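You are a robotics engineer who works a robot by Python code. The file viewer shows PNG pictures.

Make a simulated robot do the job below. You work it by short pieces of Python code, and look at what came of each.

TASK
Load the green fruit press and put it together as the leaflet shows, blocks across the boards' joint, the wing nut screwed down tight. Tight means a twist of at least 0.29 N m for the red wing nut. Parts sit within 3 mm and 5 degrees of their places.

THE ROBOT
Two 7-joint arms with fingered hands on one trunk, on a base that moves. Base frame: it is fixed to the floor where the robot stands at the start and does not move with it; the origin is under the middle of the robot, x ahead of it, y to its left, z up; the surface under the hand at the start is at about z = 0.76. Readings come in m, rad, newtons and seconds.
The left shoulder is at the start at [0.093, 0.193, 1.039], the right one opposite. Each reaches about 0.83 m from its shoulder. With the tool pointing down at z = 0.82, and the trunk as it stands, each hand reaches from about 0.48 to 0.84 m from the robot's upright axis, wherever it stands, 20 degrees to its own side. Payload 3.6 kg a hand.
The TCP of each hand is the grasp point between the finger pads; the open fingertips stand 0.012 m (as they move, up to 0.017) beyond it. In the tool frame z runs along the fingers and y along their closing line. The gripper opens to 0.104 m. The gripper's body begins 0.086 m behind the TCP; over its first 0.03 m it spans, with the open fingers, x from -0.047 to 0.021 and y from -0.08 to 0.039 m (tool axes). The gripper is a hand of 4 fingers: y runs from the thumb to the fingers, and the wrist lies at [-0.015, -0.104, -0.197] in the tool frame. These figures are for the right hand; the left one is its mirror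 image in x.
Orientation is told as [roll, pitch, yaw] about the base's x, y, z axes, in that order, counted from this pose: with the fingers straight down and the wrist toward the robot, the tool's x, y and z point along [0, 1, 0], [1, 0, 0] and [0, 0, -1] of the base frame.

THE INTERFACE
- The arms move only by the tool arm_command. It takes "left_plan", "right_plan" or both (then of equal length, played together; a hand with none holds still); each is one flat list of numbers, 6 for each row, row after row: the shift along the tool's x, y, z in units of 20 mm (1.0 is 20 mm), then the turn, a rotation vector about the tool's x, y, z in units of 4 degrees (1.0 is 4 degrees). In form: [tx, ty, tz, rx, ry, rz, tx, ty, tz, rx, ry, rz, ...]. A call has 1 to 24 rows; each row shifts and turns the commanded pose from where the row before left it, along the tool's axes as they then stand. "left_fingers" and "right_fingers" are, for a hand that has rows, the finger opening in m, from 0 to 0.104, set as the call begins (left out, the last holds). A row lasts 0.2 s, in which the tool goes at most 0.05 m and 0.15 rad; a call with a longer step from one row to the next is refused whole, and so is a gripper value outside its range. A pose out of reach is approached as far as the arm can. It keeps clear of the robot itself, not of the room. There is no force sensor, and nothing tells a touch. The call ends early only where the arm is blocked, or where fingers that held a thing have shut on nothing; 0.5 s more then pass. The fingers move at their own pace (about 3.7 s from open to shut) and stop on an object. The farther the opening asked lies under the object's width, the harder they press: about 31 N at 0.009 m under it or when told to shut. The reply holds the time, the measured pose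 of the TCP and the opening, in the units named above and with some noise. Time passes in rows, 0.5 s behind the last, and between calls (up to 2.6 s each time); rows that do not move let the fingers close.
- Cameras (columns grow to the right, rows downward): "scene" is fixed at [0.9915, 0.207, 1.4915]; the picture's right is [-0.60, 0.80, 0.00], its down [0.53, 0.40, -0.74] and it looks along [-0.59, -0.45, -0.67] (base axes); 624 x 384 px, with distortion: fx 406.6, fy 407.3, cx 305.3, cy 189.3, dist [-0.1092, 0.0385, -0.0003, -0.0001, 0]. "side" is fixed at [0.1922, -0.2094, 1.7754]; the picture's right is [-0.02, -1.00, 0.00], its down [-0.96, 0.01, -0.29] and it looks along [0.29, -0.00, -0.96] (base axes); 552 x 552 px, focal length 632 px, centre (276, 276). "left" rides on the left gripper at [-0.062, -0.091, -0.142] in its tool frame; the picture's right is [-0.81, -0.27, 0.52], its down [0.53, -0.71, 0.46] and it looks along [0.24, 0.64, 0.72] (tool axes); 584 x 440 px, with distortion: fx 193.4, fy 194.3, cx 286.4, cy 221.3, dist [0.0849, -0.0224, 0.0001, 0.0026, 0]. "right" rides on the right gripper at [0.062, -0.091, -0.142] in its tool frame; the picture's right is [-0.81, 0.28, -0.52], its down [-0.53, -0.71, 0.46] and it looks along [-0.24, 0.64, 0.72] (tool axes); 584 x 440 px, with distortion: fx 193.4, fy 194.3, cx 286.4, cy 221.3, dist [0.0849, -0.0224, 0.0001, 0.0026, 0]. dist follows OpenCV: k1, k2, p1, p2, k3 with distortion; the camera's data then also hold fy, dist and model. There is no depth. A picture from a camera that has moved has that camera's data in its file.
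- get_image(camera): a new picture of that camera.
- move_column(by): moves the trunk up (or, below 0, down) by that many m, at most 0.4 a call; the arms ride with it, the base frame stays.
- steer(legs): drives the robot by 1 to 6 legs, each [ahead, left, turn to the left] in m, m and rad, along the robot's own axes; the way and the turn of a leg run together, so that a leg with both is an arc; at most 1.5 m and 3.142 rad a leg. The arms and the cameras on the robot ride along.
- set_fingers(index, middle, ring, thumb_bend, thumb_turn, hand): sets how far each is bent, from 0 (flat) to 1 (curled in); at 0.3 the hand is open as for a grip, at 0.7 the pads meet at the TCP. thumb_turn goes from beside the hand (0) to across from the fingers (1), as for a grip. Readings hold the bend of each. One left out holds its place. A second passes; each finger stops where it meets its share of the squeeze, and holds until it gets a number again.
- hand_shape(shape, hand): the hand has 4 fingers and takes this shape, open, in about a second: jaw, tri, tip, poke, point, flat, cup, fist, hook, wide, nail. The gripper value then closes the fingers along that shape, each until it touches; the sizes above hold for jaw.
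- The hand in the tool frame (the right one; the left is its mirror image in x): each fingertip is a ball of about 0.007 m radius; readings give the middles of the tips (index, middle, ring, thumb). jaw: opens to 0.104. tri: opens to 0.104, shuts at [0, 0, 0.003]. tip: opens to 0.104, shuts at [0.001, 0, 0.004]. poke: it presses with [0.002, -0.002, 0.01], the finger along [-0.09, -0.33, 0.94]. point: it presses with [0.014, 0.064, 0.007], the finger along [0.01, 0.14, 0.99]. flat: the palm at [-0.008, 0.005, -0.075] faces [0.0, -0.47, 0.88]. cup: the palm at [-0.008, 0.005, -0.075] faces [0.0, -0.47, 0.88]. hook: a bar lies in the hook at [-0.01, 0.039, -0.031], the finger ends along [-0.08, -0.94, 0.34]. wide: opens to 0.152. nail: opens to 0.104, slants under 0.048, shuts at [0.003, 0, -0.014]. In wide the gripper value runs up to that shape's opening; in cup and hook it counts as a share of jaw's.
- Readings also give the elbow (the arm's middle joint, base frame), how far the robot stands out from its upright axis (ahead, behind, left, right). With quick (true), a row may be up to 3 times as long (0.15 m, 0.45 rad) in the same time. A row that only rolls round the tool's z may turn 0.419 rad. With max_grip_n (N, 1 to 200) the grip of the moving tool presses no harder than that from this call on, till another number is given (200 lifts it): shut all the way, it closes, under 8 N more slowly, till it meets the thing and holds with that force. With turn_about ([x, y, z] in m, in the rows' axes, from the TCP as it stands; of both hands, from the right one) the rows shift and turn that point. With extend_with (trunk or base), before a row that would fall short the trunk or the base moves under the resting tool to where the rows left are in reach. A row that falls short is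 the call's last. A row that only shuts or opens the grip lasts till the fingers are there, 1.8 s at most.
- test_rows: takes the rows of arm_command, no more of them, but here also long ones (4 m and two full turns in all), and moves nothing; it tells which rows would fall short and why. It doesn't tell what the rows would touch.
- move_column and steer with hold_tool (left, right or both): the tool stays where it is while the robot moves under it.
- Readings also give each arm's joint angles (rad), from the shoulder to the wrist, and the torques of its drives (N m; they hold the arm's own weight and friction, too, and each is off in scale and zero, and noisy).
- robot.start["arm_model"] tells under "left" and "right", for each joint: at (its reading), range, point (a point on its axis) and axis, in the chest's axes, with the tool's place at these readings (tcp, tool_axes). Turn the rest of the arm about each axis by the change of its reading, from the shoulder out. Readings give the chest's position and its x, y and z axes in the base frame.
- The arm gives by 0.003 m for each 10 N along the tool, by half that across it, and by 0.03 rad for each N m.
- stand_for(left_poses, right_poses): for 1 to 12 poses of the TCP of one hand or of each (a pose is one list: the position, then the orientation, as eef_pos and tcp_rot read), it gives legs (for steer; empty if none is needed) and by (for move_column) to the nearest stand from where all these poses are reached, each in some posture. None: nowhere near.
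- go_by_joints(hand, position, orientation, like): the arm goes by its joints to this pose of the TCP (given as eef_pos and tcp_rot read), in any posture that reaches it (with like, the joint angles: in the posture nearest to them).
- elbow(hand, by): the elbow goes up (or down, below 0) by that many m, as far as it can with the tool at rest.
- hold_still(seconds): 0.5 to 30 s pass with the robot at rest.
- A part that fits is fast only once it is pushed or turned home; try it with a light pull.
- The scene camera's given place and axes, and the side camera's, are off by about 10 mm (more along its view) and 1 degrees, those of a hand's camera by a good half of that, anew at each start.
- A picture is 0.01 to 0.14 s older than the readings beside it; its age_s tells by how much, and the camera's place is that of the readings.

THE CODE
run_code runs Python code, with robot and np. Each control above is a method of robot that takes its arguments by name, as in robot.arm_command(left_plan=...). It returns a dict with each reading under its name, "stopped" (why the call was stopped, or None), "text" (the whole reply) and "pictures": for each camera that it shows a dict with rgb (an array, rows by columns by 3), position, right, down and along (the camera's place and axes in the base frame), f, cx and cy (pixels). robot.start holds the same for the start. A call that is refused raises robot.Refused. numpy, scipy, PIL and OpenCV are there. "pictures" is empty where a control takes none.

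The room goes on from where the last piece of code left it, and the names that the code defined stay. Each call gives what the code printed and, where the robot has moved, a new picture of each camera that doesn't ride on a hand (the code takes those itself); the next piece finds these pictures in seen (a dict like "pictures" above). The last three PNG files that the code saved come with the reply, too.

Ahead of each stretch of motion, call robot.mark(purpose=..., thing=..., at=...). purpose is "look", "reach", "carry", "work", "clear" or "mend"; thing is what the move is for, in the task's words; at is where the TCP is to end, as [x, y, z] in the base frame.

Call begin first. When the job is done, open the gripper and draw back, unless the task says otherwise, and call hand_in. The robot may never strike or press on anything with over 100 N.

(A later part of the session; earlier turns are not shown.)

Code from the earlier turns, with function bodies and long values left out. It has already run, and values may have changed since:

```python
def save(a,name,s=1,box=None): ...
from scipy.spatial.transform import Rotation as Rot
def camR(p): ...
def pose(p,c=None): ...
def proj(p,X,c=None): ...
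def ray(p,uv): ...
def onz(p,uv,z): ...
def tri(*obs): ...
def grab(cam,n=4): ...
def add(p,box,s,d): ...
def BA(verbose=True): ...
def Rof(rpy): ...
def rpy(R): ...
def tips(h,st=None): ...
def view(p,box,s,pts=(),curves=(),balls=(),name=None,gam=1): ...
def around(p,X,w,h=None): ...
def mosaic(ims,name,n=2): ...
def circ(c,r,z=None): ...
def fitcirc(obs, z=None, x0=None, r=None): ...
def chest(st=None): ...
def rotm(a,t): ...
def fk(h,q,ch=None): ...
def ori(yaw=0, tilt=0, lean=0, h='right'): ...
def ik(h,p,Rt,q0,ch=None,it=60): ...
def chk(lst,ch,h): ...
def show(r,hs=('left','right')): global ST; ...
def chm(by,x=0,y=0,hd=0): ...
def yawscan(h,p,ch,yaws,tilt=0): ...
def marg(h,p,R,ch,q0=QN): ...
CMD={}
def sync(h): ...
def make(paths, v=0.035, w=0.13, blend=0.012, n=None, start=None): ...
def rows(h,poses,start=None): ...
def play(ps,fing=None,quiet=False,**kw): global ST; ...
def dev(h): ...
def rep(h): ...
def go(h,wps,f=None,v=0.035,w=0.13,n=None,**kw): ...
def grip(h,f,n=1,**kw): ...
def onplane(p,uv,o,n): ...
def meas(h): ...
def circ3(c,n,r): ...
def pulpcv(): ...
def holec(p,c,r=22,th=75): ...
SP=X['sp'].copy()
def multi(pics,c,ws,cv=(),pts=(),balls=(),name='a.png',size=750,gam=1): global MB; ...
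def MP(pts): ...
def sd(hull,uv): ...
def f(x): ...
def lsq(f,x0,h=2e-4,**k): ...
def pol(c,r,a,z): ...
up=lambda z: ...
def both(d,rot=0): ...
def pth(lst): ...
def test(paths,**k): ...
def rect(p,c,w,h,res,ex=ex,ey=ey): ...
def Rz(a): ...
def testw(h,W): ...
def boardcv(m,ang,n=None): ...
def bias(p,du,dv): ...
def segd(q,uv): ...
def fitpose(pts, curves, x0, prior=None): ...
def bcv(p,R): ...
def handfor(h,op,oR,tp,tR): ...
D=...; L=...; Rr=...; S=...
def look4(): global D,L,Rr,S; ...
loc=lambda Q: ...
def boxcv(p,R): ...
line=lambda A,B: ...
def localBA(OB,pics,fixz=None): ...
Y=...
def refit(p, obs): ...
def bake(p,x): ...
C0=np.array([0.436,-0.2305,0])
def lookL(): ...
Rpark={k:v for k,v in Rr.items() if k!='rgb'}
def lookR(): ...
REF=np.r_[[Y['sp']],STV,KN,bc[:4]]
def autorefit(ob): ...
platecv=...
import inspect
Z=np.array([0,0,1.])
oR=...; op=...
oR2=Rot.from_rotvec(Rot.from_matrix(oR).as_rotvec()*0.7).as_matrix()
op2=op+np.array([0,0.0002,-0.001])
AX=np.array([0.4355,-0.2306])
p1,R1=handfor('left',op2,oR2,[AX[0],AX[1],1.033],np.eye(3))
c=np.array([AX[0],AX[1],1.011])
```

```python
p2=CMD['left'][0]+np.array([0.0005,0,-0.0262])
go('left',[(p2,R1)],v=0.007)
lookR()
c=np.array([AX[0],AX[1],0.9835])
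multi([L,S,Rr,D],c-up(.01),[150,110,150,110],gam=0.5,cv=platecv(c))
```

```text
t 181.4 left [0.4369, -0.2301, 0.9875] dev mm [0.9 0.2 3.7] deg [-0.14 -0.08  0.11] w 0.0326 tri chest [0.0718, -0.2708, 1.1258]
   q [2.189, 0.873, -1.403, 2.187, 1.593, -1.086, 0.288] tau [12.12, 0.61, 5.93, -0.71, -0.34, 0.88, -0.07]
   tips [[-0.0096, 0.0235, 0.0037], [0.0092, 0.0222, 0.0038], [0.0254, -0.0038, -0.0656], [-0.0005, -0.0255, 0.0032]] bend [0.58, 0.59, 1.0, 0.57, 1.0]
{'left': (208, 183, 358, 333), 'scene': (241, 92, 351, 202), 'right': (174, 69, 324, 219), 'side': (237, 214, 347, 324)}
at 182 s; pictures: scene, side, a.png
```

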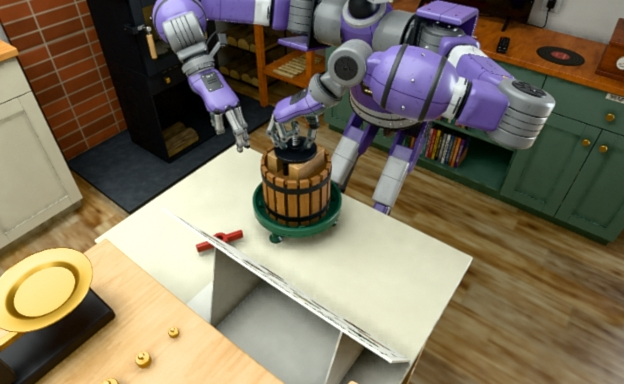

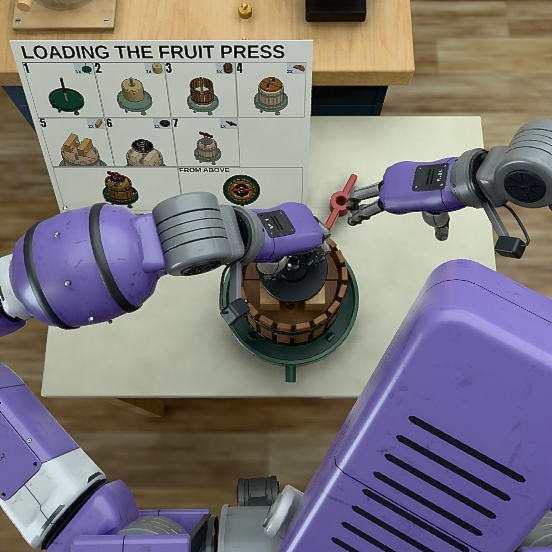

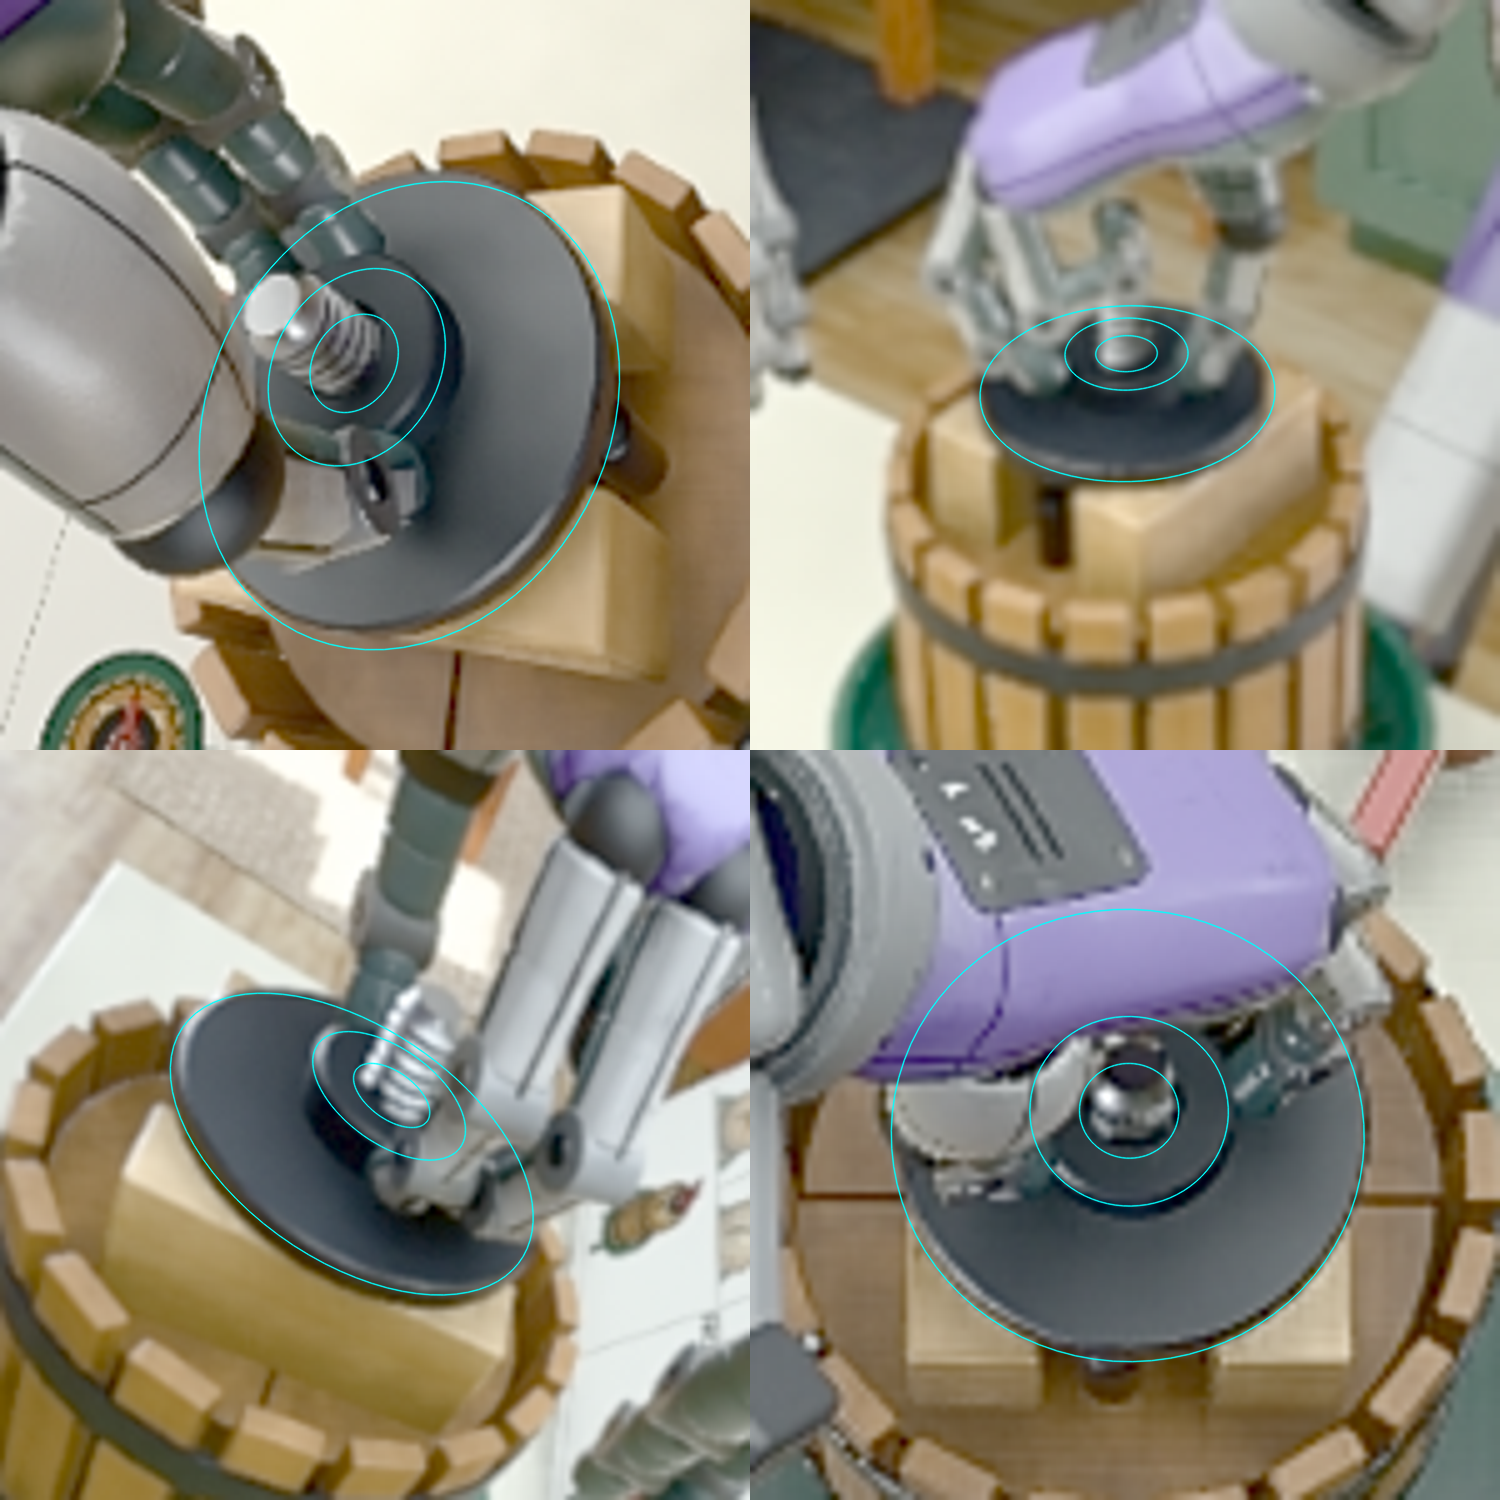

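```python
pv=np.array([0.485,-0.035,0.96]); Rv=ori(-66)
robot.mark(purpose='clear',thing='pressure plate',at=[float(x) for x in pv])
p3=p2+np.array([.0005,0,.003])
play({'left':[(p3,R1)]*3},{'left':0.052})
W=[(p3+up(.05),R1),((0.46,-0.13,1.035),Rv),(pv,Rv)]
if testw('left',W): go('left',W,v=[0.018,0.035,0.035])
lookR()
c=np.array([AX[0],AX[1],0.9845])
multi([L,S,Rr,D],c-up(.01),[130,110,150,110],gam=0.5,pts=[REF])
```

```text
t 183.5 left [0.4377, -0.23, 0.9887] dev mm [1.2 0.3 1.9] deg [-0.01 -0.21  0.16] w 0.0468 tri chest [0.0717, -0.2709, 1.1258]
   q [2.192, 0.871, -1.4, 2.185, 1.599, -1.089, 0.286] tau [12.13, 0.39, 5.71, -1.21, -0.13, 0.51, -0.06]
   tips [[-0.0096, 0.031, 0.0042], [0.0091, 0.0311, 0.0026], [0.0251, -0.0065, -0.063], [-0.0002, -0.0328, 0.003]] bend [0.51, 0.52, 1.0, 0.53, 1.0]
every row is in reach
t 186.1 left [0.4851, -0.035, 0.9602] dev mm [0.1 0.  0.2] deg [-0.24 -0.17  0.22] w 0.052 tri chest [0.0718, -0.2709, 1.1258]
   q [2.028, 1.272, -1.319, 1.901, 1.929, -1.168, -0.56] tau [10.51, 1.31, 5.96, -0.02, 0.18, 0.43, -0.04]
   tips [[-0.0091, 0.0325, 0.004], [0.0088, 0.0329, 0.0031], [0.0253, -0.0066, -0.0559], [0.0005, -0.0343, 0.0034]] bend [0.5, 0.51, 0.95, 0.5, 1.0]
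{'left': (253, 26, 383, 156), 'scene': (241, 92, 351, 202), 'right': (174, 68, 324, 218), 'side': (237, 213, 347, 323)}
at 187 s; pictures: scene, side, a.png
```

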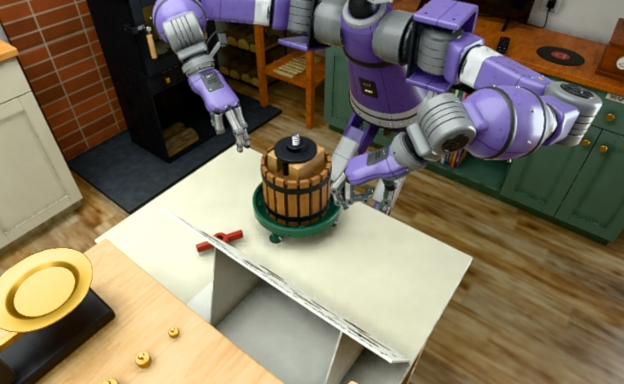

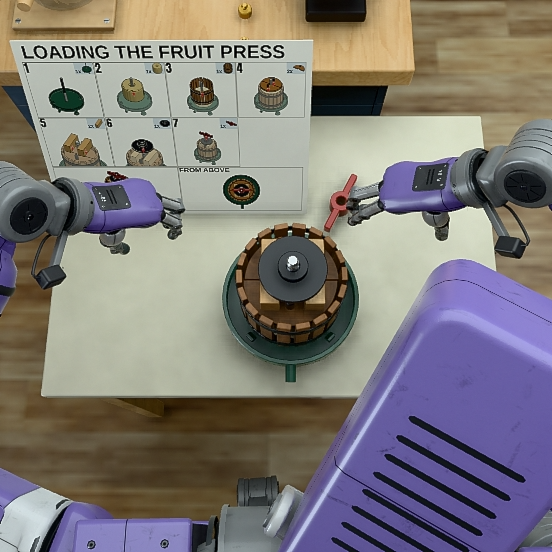

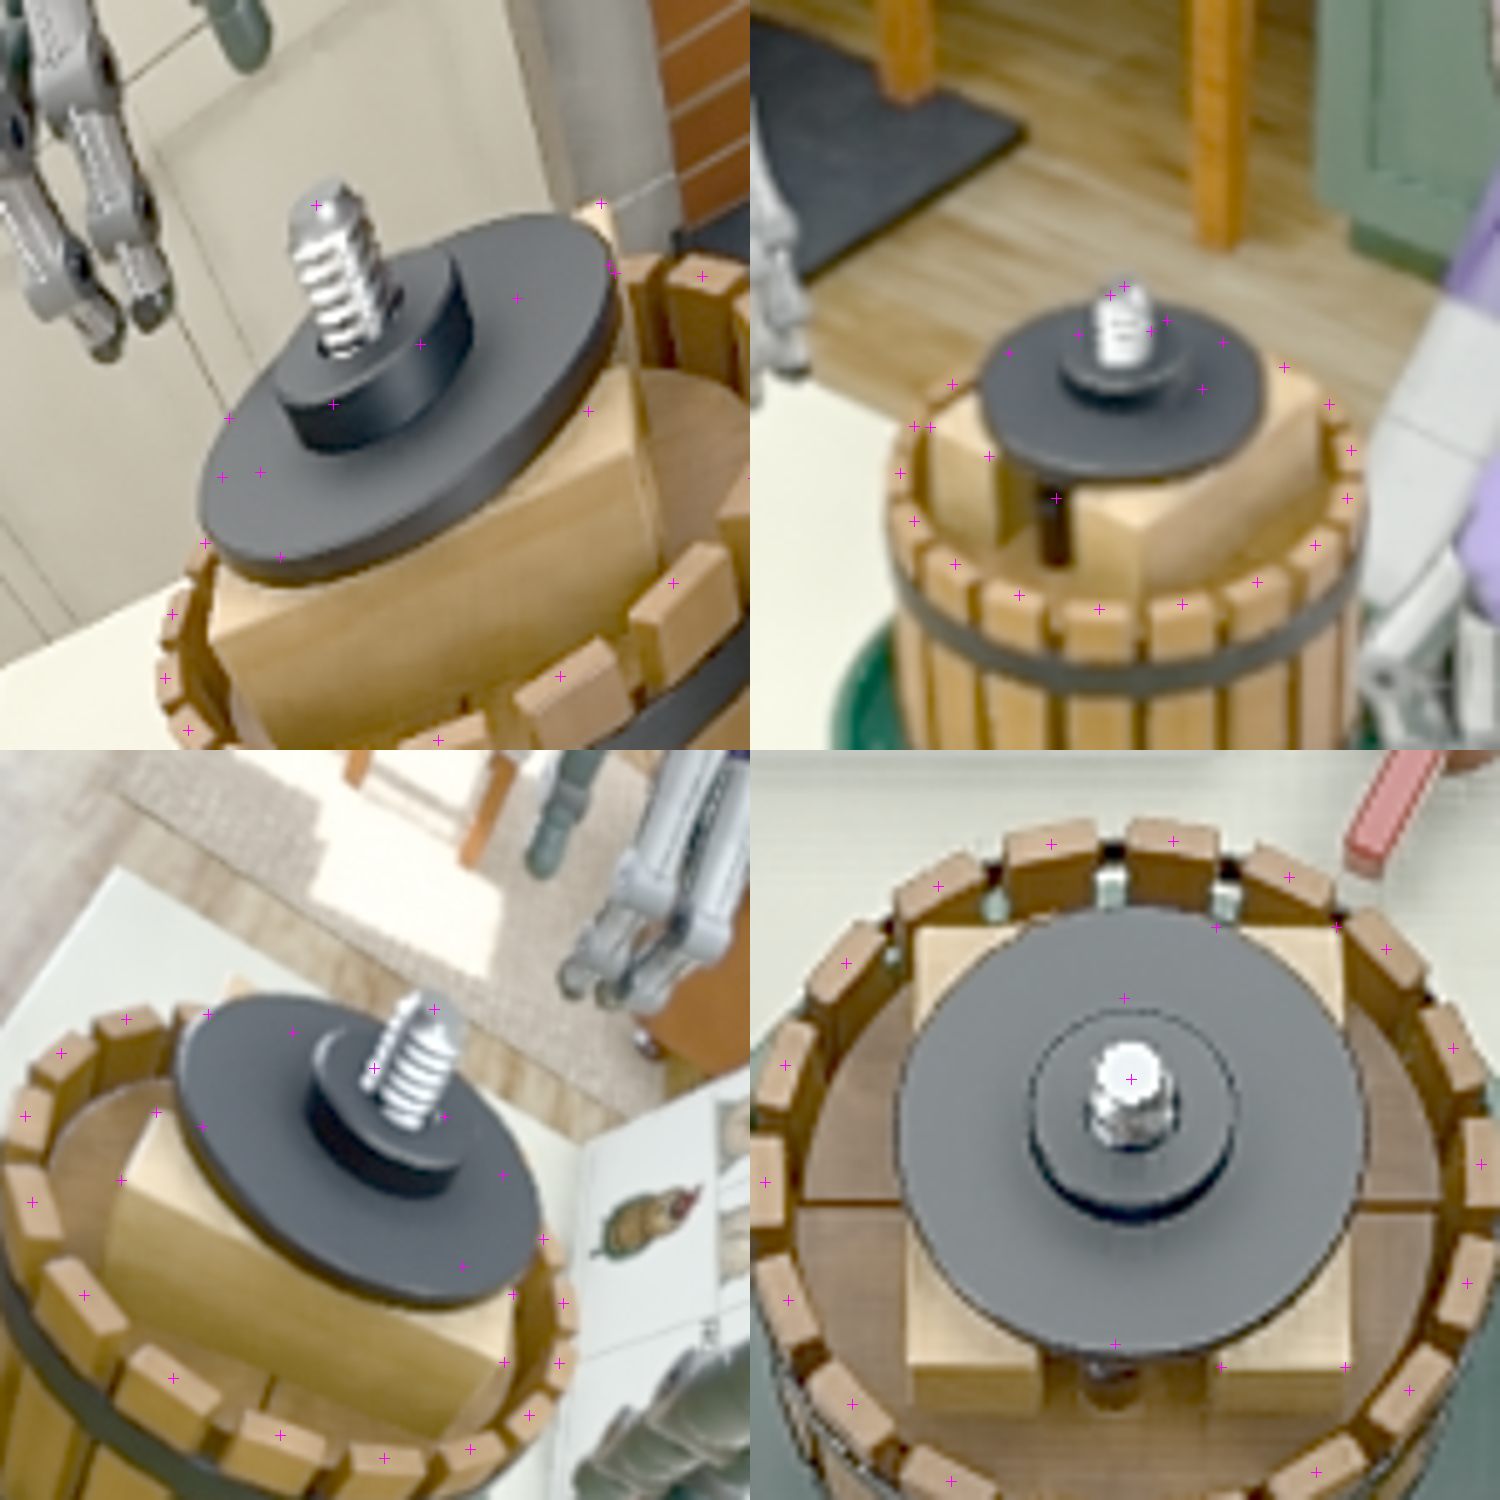

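```python
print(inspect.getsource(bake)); print(Rpark.keys())
autorefit(MP([(316,201),(703,273),(602,203),(172,612),(168,678),(192,730),(562,676),(678,583),(441,739)]))
Lpark={k:L[k] for k in Rpark}
def lookL():
    look4(); L.update(Lpark)
print('spindle top',tri(MP([(316,201),(1124,285),(433,1008),(1131,1072)])))
opl,oRl=fitpose([],
 [(circ3(0*Z,Z,.019),MP([(277,385),(305,404),(370,375),(430,320),(455,265),(1030,1108),(1132,1010),(1237,1108),(1132,1203),(312,1060),(345,1118),(400,1160),(450,1168),(487,1135)])),
  (circ3(-.0125*Z,Z,.0458),MP([(200,500),(260,558),(400,510),(530,400),(612,270),(545,213),(430,243),(250,390),(981,390),(1122,300),(1268,390),(1122,473),(180,1065),(265,995),(230,1165),(340,1262),(450,1296),(538,1225),(896,1130),(1130,908),(1367,1130),(1130,1352)]))],
 list(c)+[0,0,0],prior=[.01,.01,.01,.2,.2,.01])
NT=np.array([0.6105,-0.3202,0.788])
def nutcv(p,R):
    o=[circ3(p,R[:,2],.018),circ3(p,R[:,2],.009),circ3(p-.028*R[:,2],R[:,2],.018)]
    for s in (1,-1):
        o.append(p+np.array([[s*.017,.005,-.003],[s*.0535,.005,-.003],[s*.0535,-.005,-.003],[s*.017,-.005,-.003]])@R.T)
        o.append(p+np.array([[s*.0535,.005,-.003],[s*.0535,.005,-.017],[s*.0535,-.005,-.017],[s*.0535,-.005,-.003]])@R.T)
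    return o
multi([L,S,Rr,D],NT,[130,90,110,90],gam=0.7,cv=nutcv(NT,Rz(-28)))
```

```text
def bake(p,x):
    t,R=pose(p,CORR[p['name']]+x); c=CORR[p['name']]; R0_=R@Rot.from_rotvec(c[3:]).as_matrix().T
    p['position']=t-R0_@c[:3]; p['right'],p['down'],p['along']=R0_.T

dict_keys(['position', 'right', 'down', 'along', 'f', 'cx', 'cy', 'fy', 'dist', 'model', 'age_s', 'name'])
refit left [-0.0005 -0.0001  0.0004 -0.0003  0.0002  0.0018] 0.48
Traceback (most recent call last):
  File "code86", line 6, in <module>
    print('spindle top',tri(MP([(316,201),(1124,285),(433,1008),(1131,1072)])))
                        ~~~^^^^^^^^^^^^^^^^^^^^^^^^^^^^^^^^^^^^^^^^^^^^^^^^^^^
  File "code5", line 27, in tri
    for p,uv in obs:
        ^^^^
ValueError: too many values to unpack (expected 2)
at 187 s; pictures: none, as the robot has not moved
```

```python
print('spindle top',tri(*MP([(316,201),(1124,285),(433,1008),(1131,1072)])))
opl,oRl=fitpose([],
 [(circ3(0*Z,Z,.019),MP([(277,385),(305,404),(370,375),(430,320),(455,265),(1030,1108),(1132,1010),(1237,1108),(1132,1203),(312,1060),(345,1118),(400,1160),(450,1168),(487,1135)])),
  (circ3(-.0125*Z,Z,.0458),MP([(200,500),(260,558),(400,510),(530,400),(612,270),(545,213),(430,243),(250,390),(981,390),(1122,300),(1268,390),(1122,473),(180,1065),(265,995),(230,1165),(340,1262),(450,1296),(538,1225),(896,1130),(1130,908),(1367,1130),(1130,1352)]))],
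 list(c)+[0,0,0],prior=[.01,.01,.01,.2,.2,.01])
multi([L,S,Rr,D],c-up(.01),[130,110,150,110],gam=0.5,cv=[circ3(opl,oRl[:,2],.019),circ3(opl-.0125*oRl[:,2],oRl[:,2],.0458),circ3(opl-.0205*oRl[:,2],oRl[:,2],.0458)],name='b.png')
NT=np.array([0.6105,-0.3202,0.788])
def nutcv(p,R):
    o=[circ3(p,R[:,2],.018),circ3(p,R[:,2],.009),circ3(p-.028*R[:,2],R[:,2],.018)]
    for s in (1,-1):
        o.append(p+np.array([[s*.017,.005,-.003],[s*.0535,.005,-.003],[s*.0535,-.005,-.003],[s*.017,-.005,-.003]])@R.T)
        o.append(p+np.array([[s*.0535,.005,-.003],[s*.0535,.005,-.017],[s*.0535,-.005,-.017],[s*.0535,-.005,-.003]])@R.T)
    return o
multi([L,S,Rr,D],NT,[130,90,110,90],gam=0.7,cv=nutcv(NT,Rz(-28)))
```

```text
spindle top [ 0.4354 -0.2307  1.0083]
rel mm [ 0.7 -1.2] z 0.9851 tilt,yaw deg [ 0.5  1.  -0.1] rms 0.82 sd [0.2 0.2 0.2] [0.3 0.4 0.6]
{'left': (254, 26, 384, 156), 'scene': (241, 92, 351, 202), 'right': (174, 68, 324, 218), 'side': (237, 213, 347, 323)}
{'left': (217, 111, 347, 241), 'scene': (175, 192, 265, 282), 'right': (233, 229, 343, 339), 'side': (296, 155, 386, 245)}
at 187 s; pictures: b.png, a.png
```

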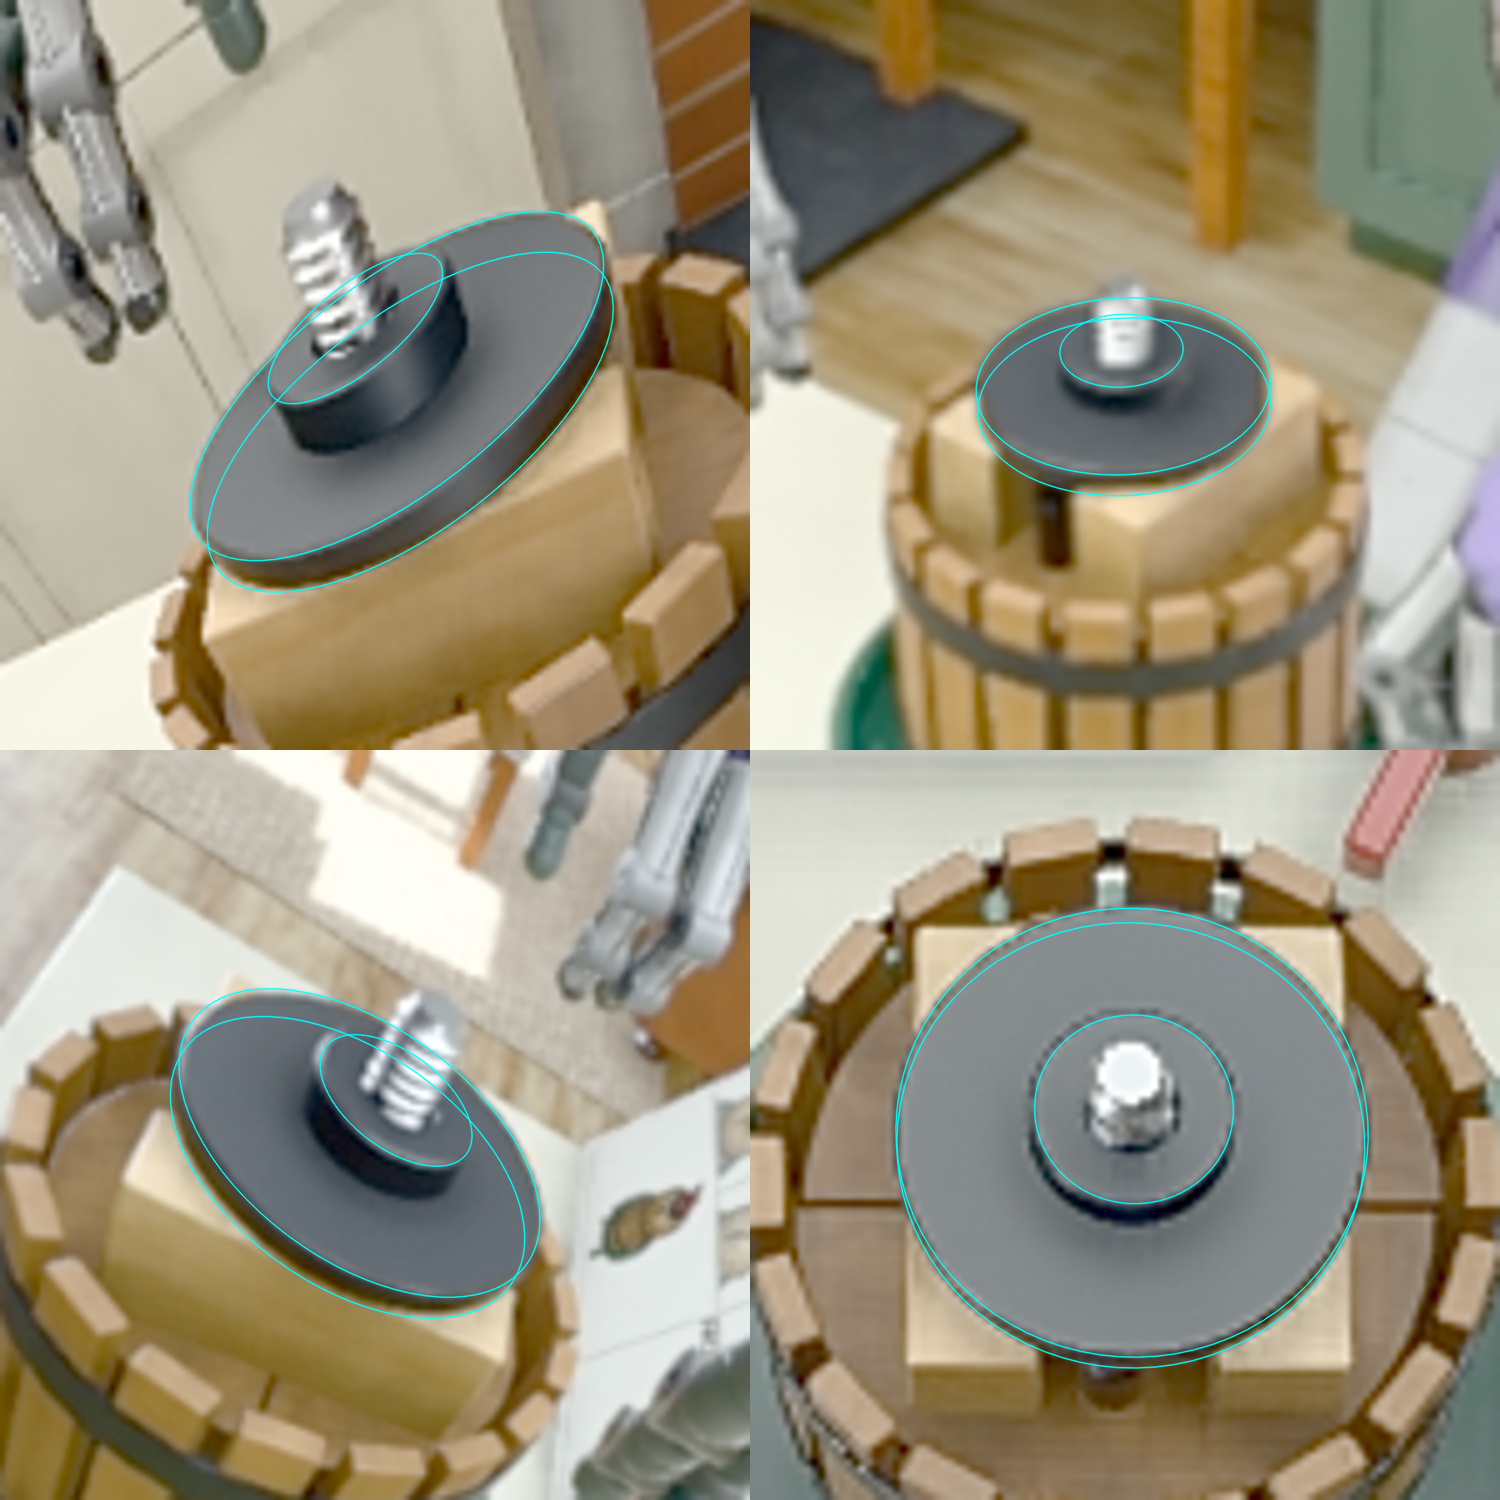

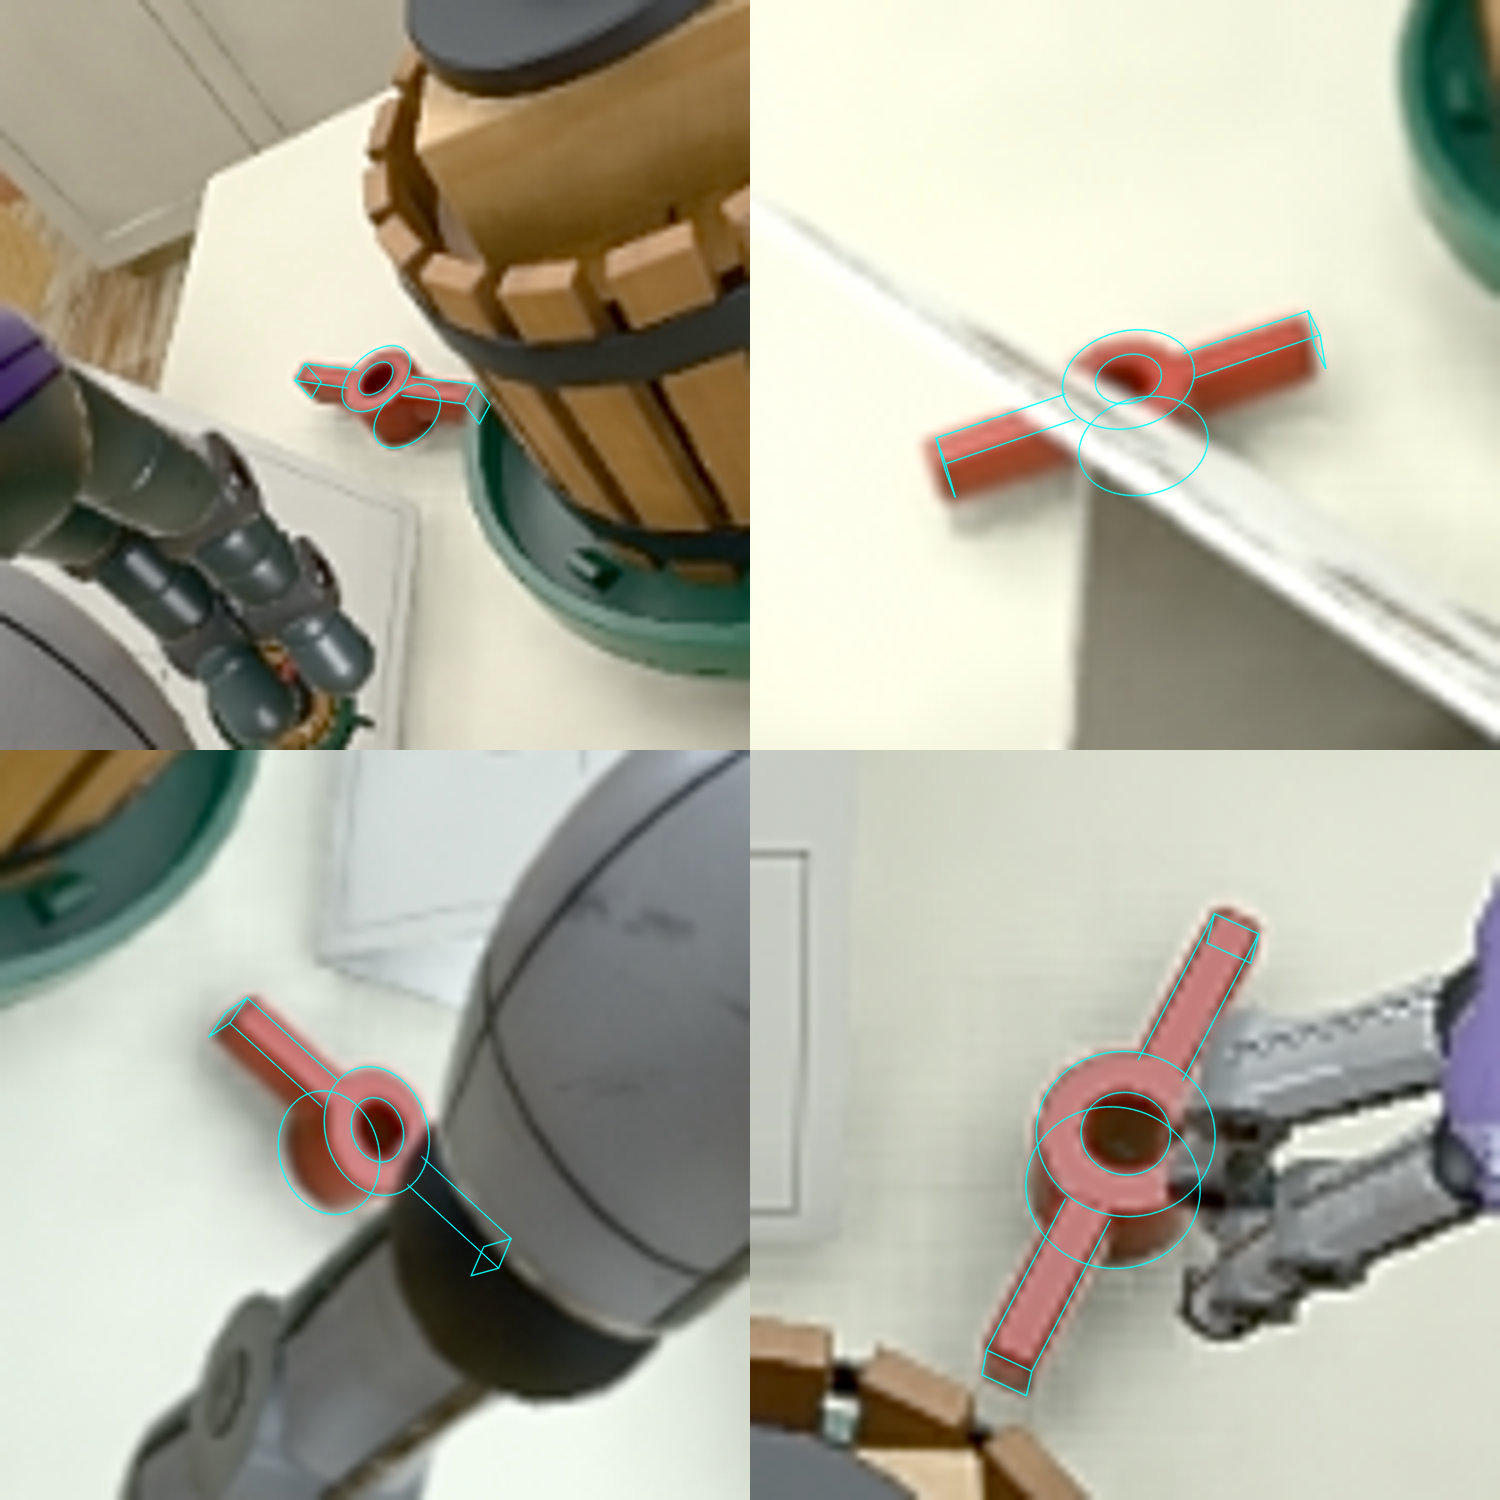

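```python
pl_,Rl_=meas('left')
grid=[pl_+np.array([[x,y,z] for z in (0.01,-0.09)])@Rl_.T for x in (-.0095,) for y in (0.04,0.05,0.06,0.07)]+[pl_+np.array([[-.0095,y,z] for y in (0.04,0.07)])@Rl_.T for z in (0,-.02,-.04,-.06,-.08)]
multi([L,S,Rr,D],pl_+Rl_@np.array([0,.03,-.03]),[200,90,90,110],gam=0.7,cv=grid,name='b.png')
ed=np.array([[0.60,-0.265,0.76],[0.75,-0.265,1.025]])
multi([L,S,Rr,D],np.array([0.66,-0.28,0.85]),[300,170,300,220],gam=1,cv=[ed[0]+np.linspace(0,1,20)[:,None]*(ed[1]-ed[0])])
```

```text
{'left': (149, 115, 349, 315), 'scene': (304, 143, 394, 233), 'right': (256, 49, 346, 139), 'side': (109, 167, 219, 277)}
{'left': (99, 29, 399, 329), 'scene': (127, 155, 297, 325), 'right': (176, 111, 476, 411), 'side': (208, 47, 428, 267)}
at 187 s; pictures: b.png, a.png
```

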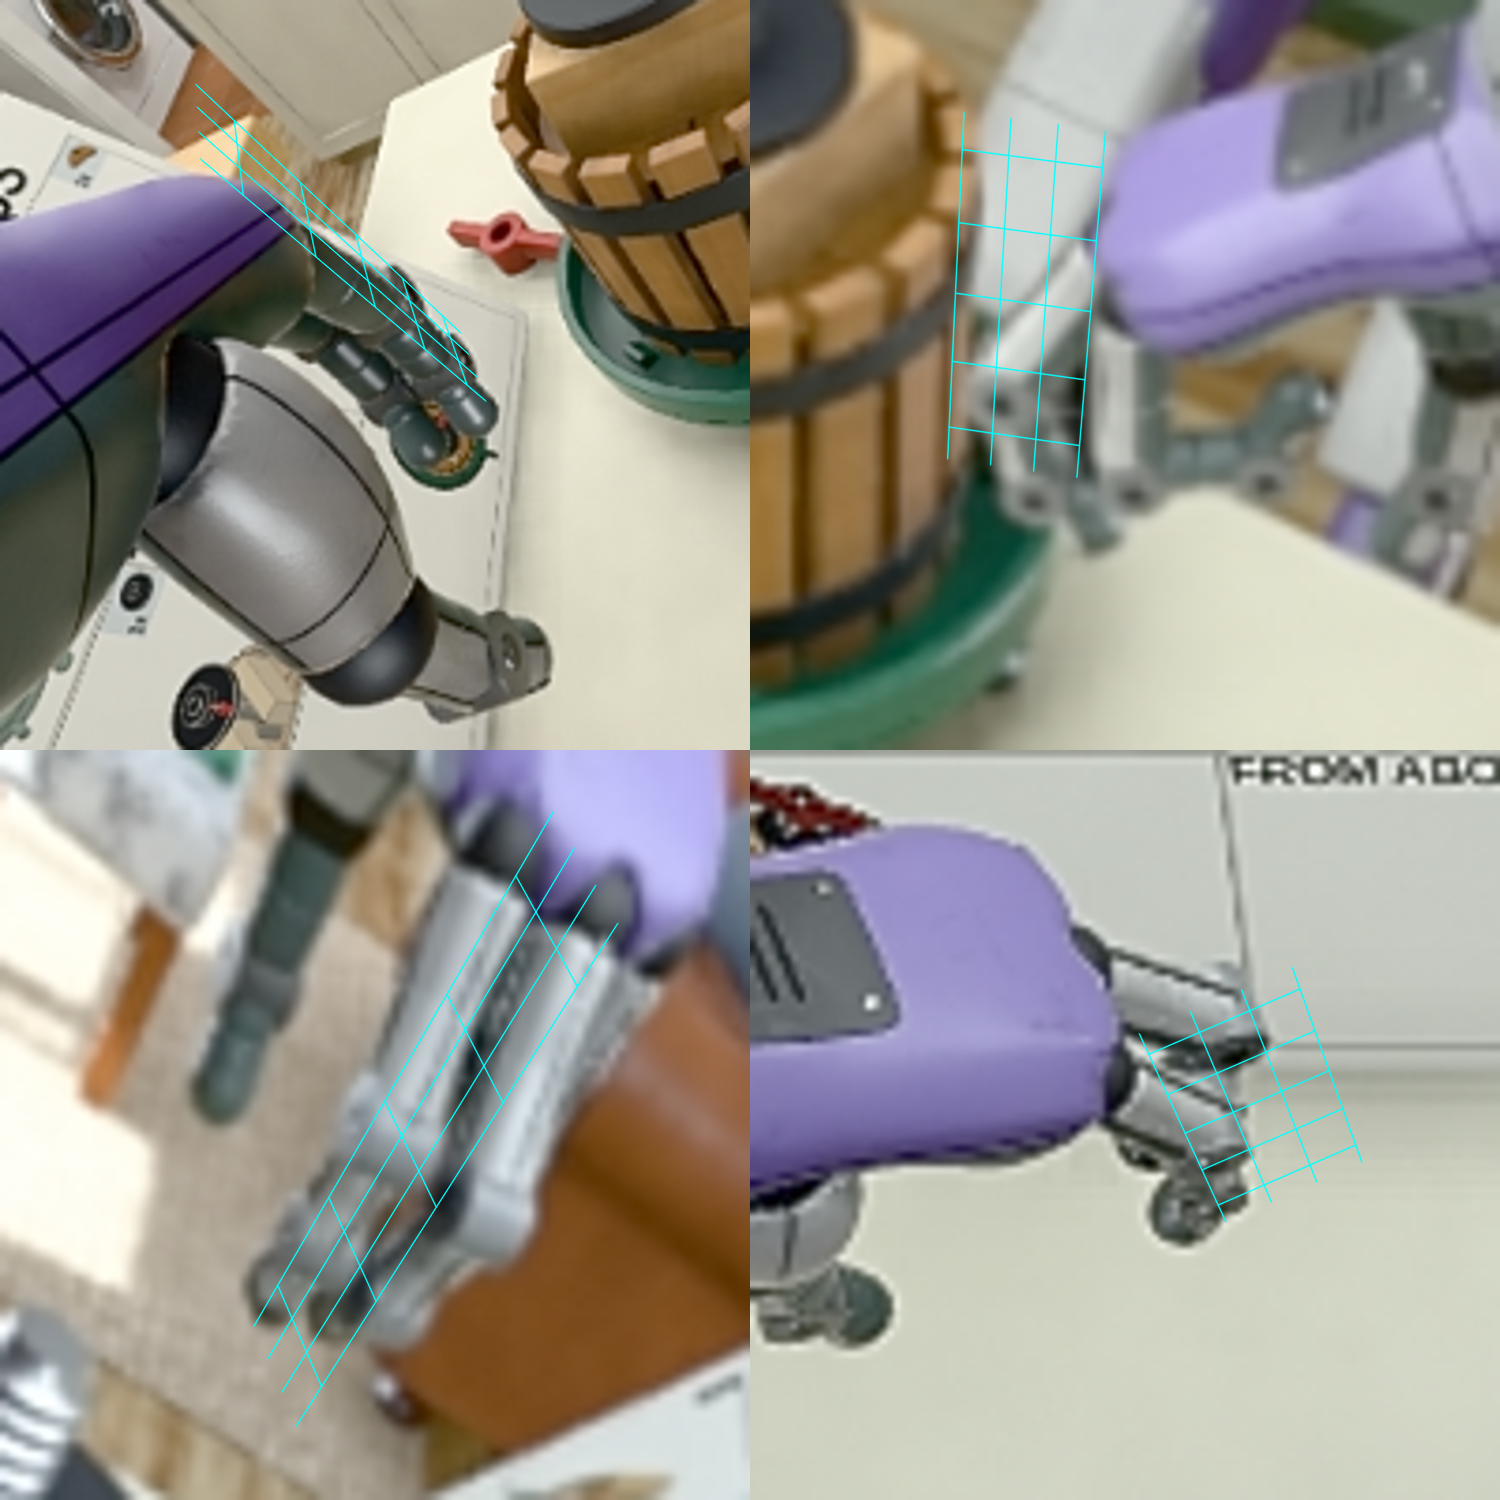

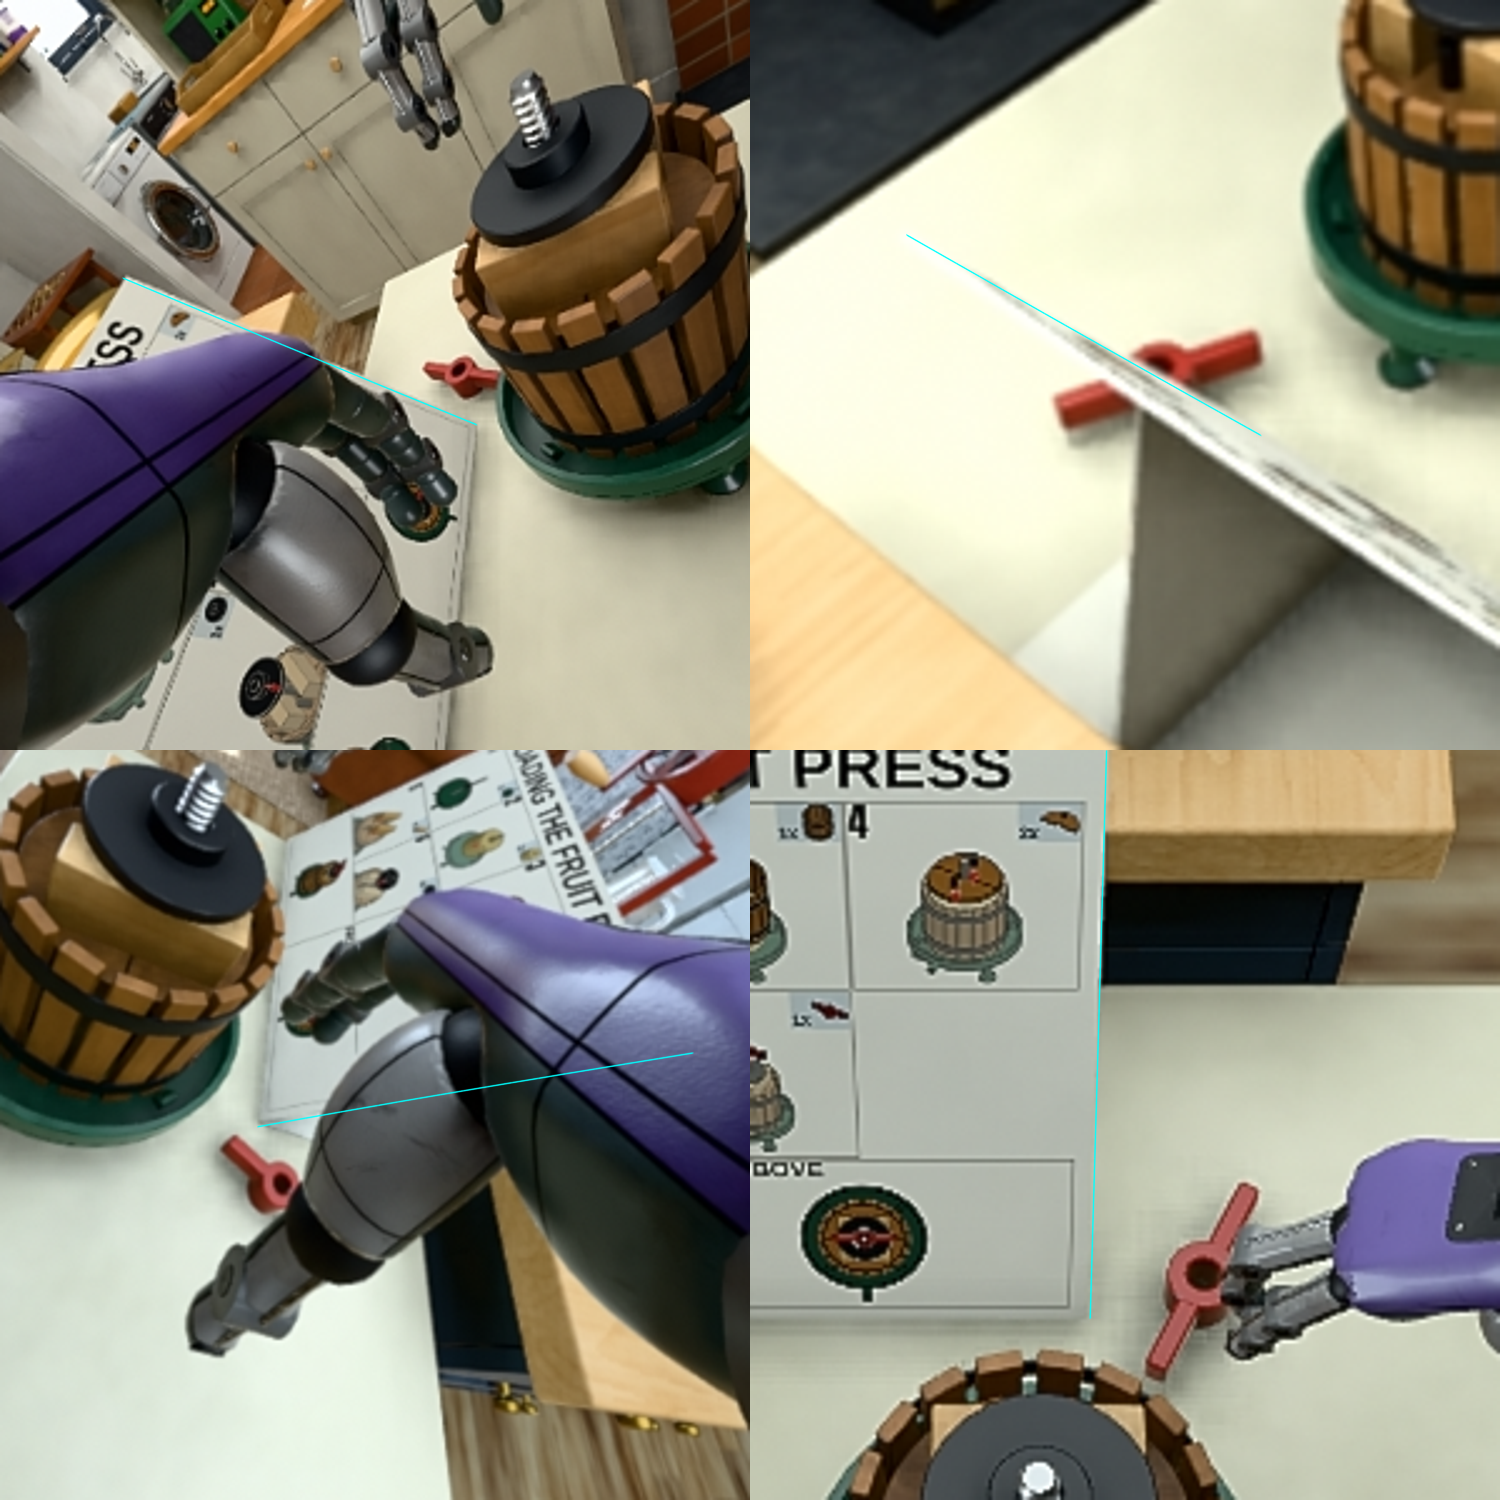

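```python
multi([L,S,Rr,D],pl_+Rl_@np.array([0,.03,-.03]),[200,90,90,110],gam=0.7,name='b.png')
for nm,ob in dict(iPIP=[(1218,1142),(390,1135)],mPIP=[(1235,1030),(485,1200),(1003,392)],iDIP=[(1220,1190),(305,1225)],iMCP=[(1095,1095),(495,830)],mMCP=[(1085,965),(600,900)],itip=[(1185,1212),(275,1290)]).items():
    print(nm,((tri(*MP(ob))-pl_)@Rl_).round(4))
# right hand (mirror in x) capsule model
def handcaps(K):
    o=[]
    for ch in K:
        ch=np.array(ch)
        for a,b in zip(ch[:-1],ch[1:]): o+=list(a+np.linspace(0,1,10)[:,None]*(b-a))
    return np.array(o)
```

```text
{'left': (149, 115, 349, 315), 'scene': (304, 143, 394, 233), 'right': (256, 49, 346, 139), 'side': (109, 167, 219, 277)}
iPIP [-0.0113  0.0458 -0.037 ]
mPIP [ 0.0103  0.0563 -0.0356]
iDIP [-0.0125  0.0417 -0.0141]
iMCP [-0.0118  0.0287 -0.0803]
mMCP [ 0.0112  0.0365 -0.0823]
itip [-0.0057  0.0337  0.0048]
at 187 s; pictures: b.png
```

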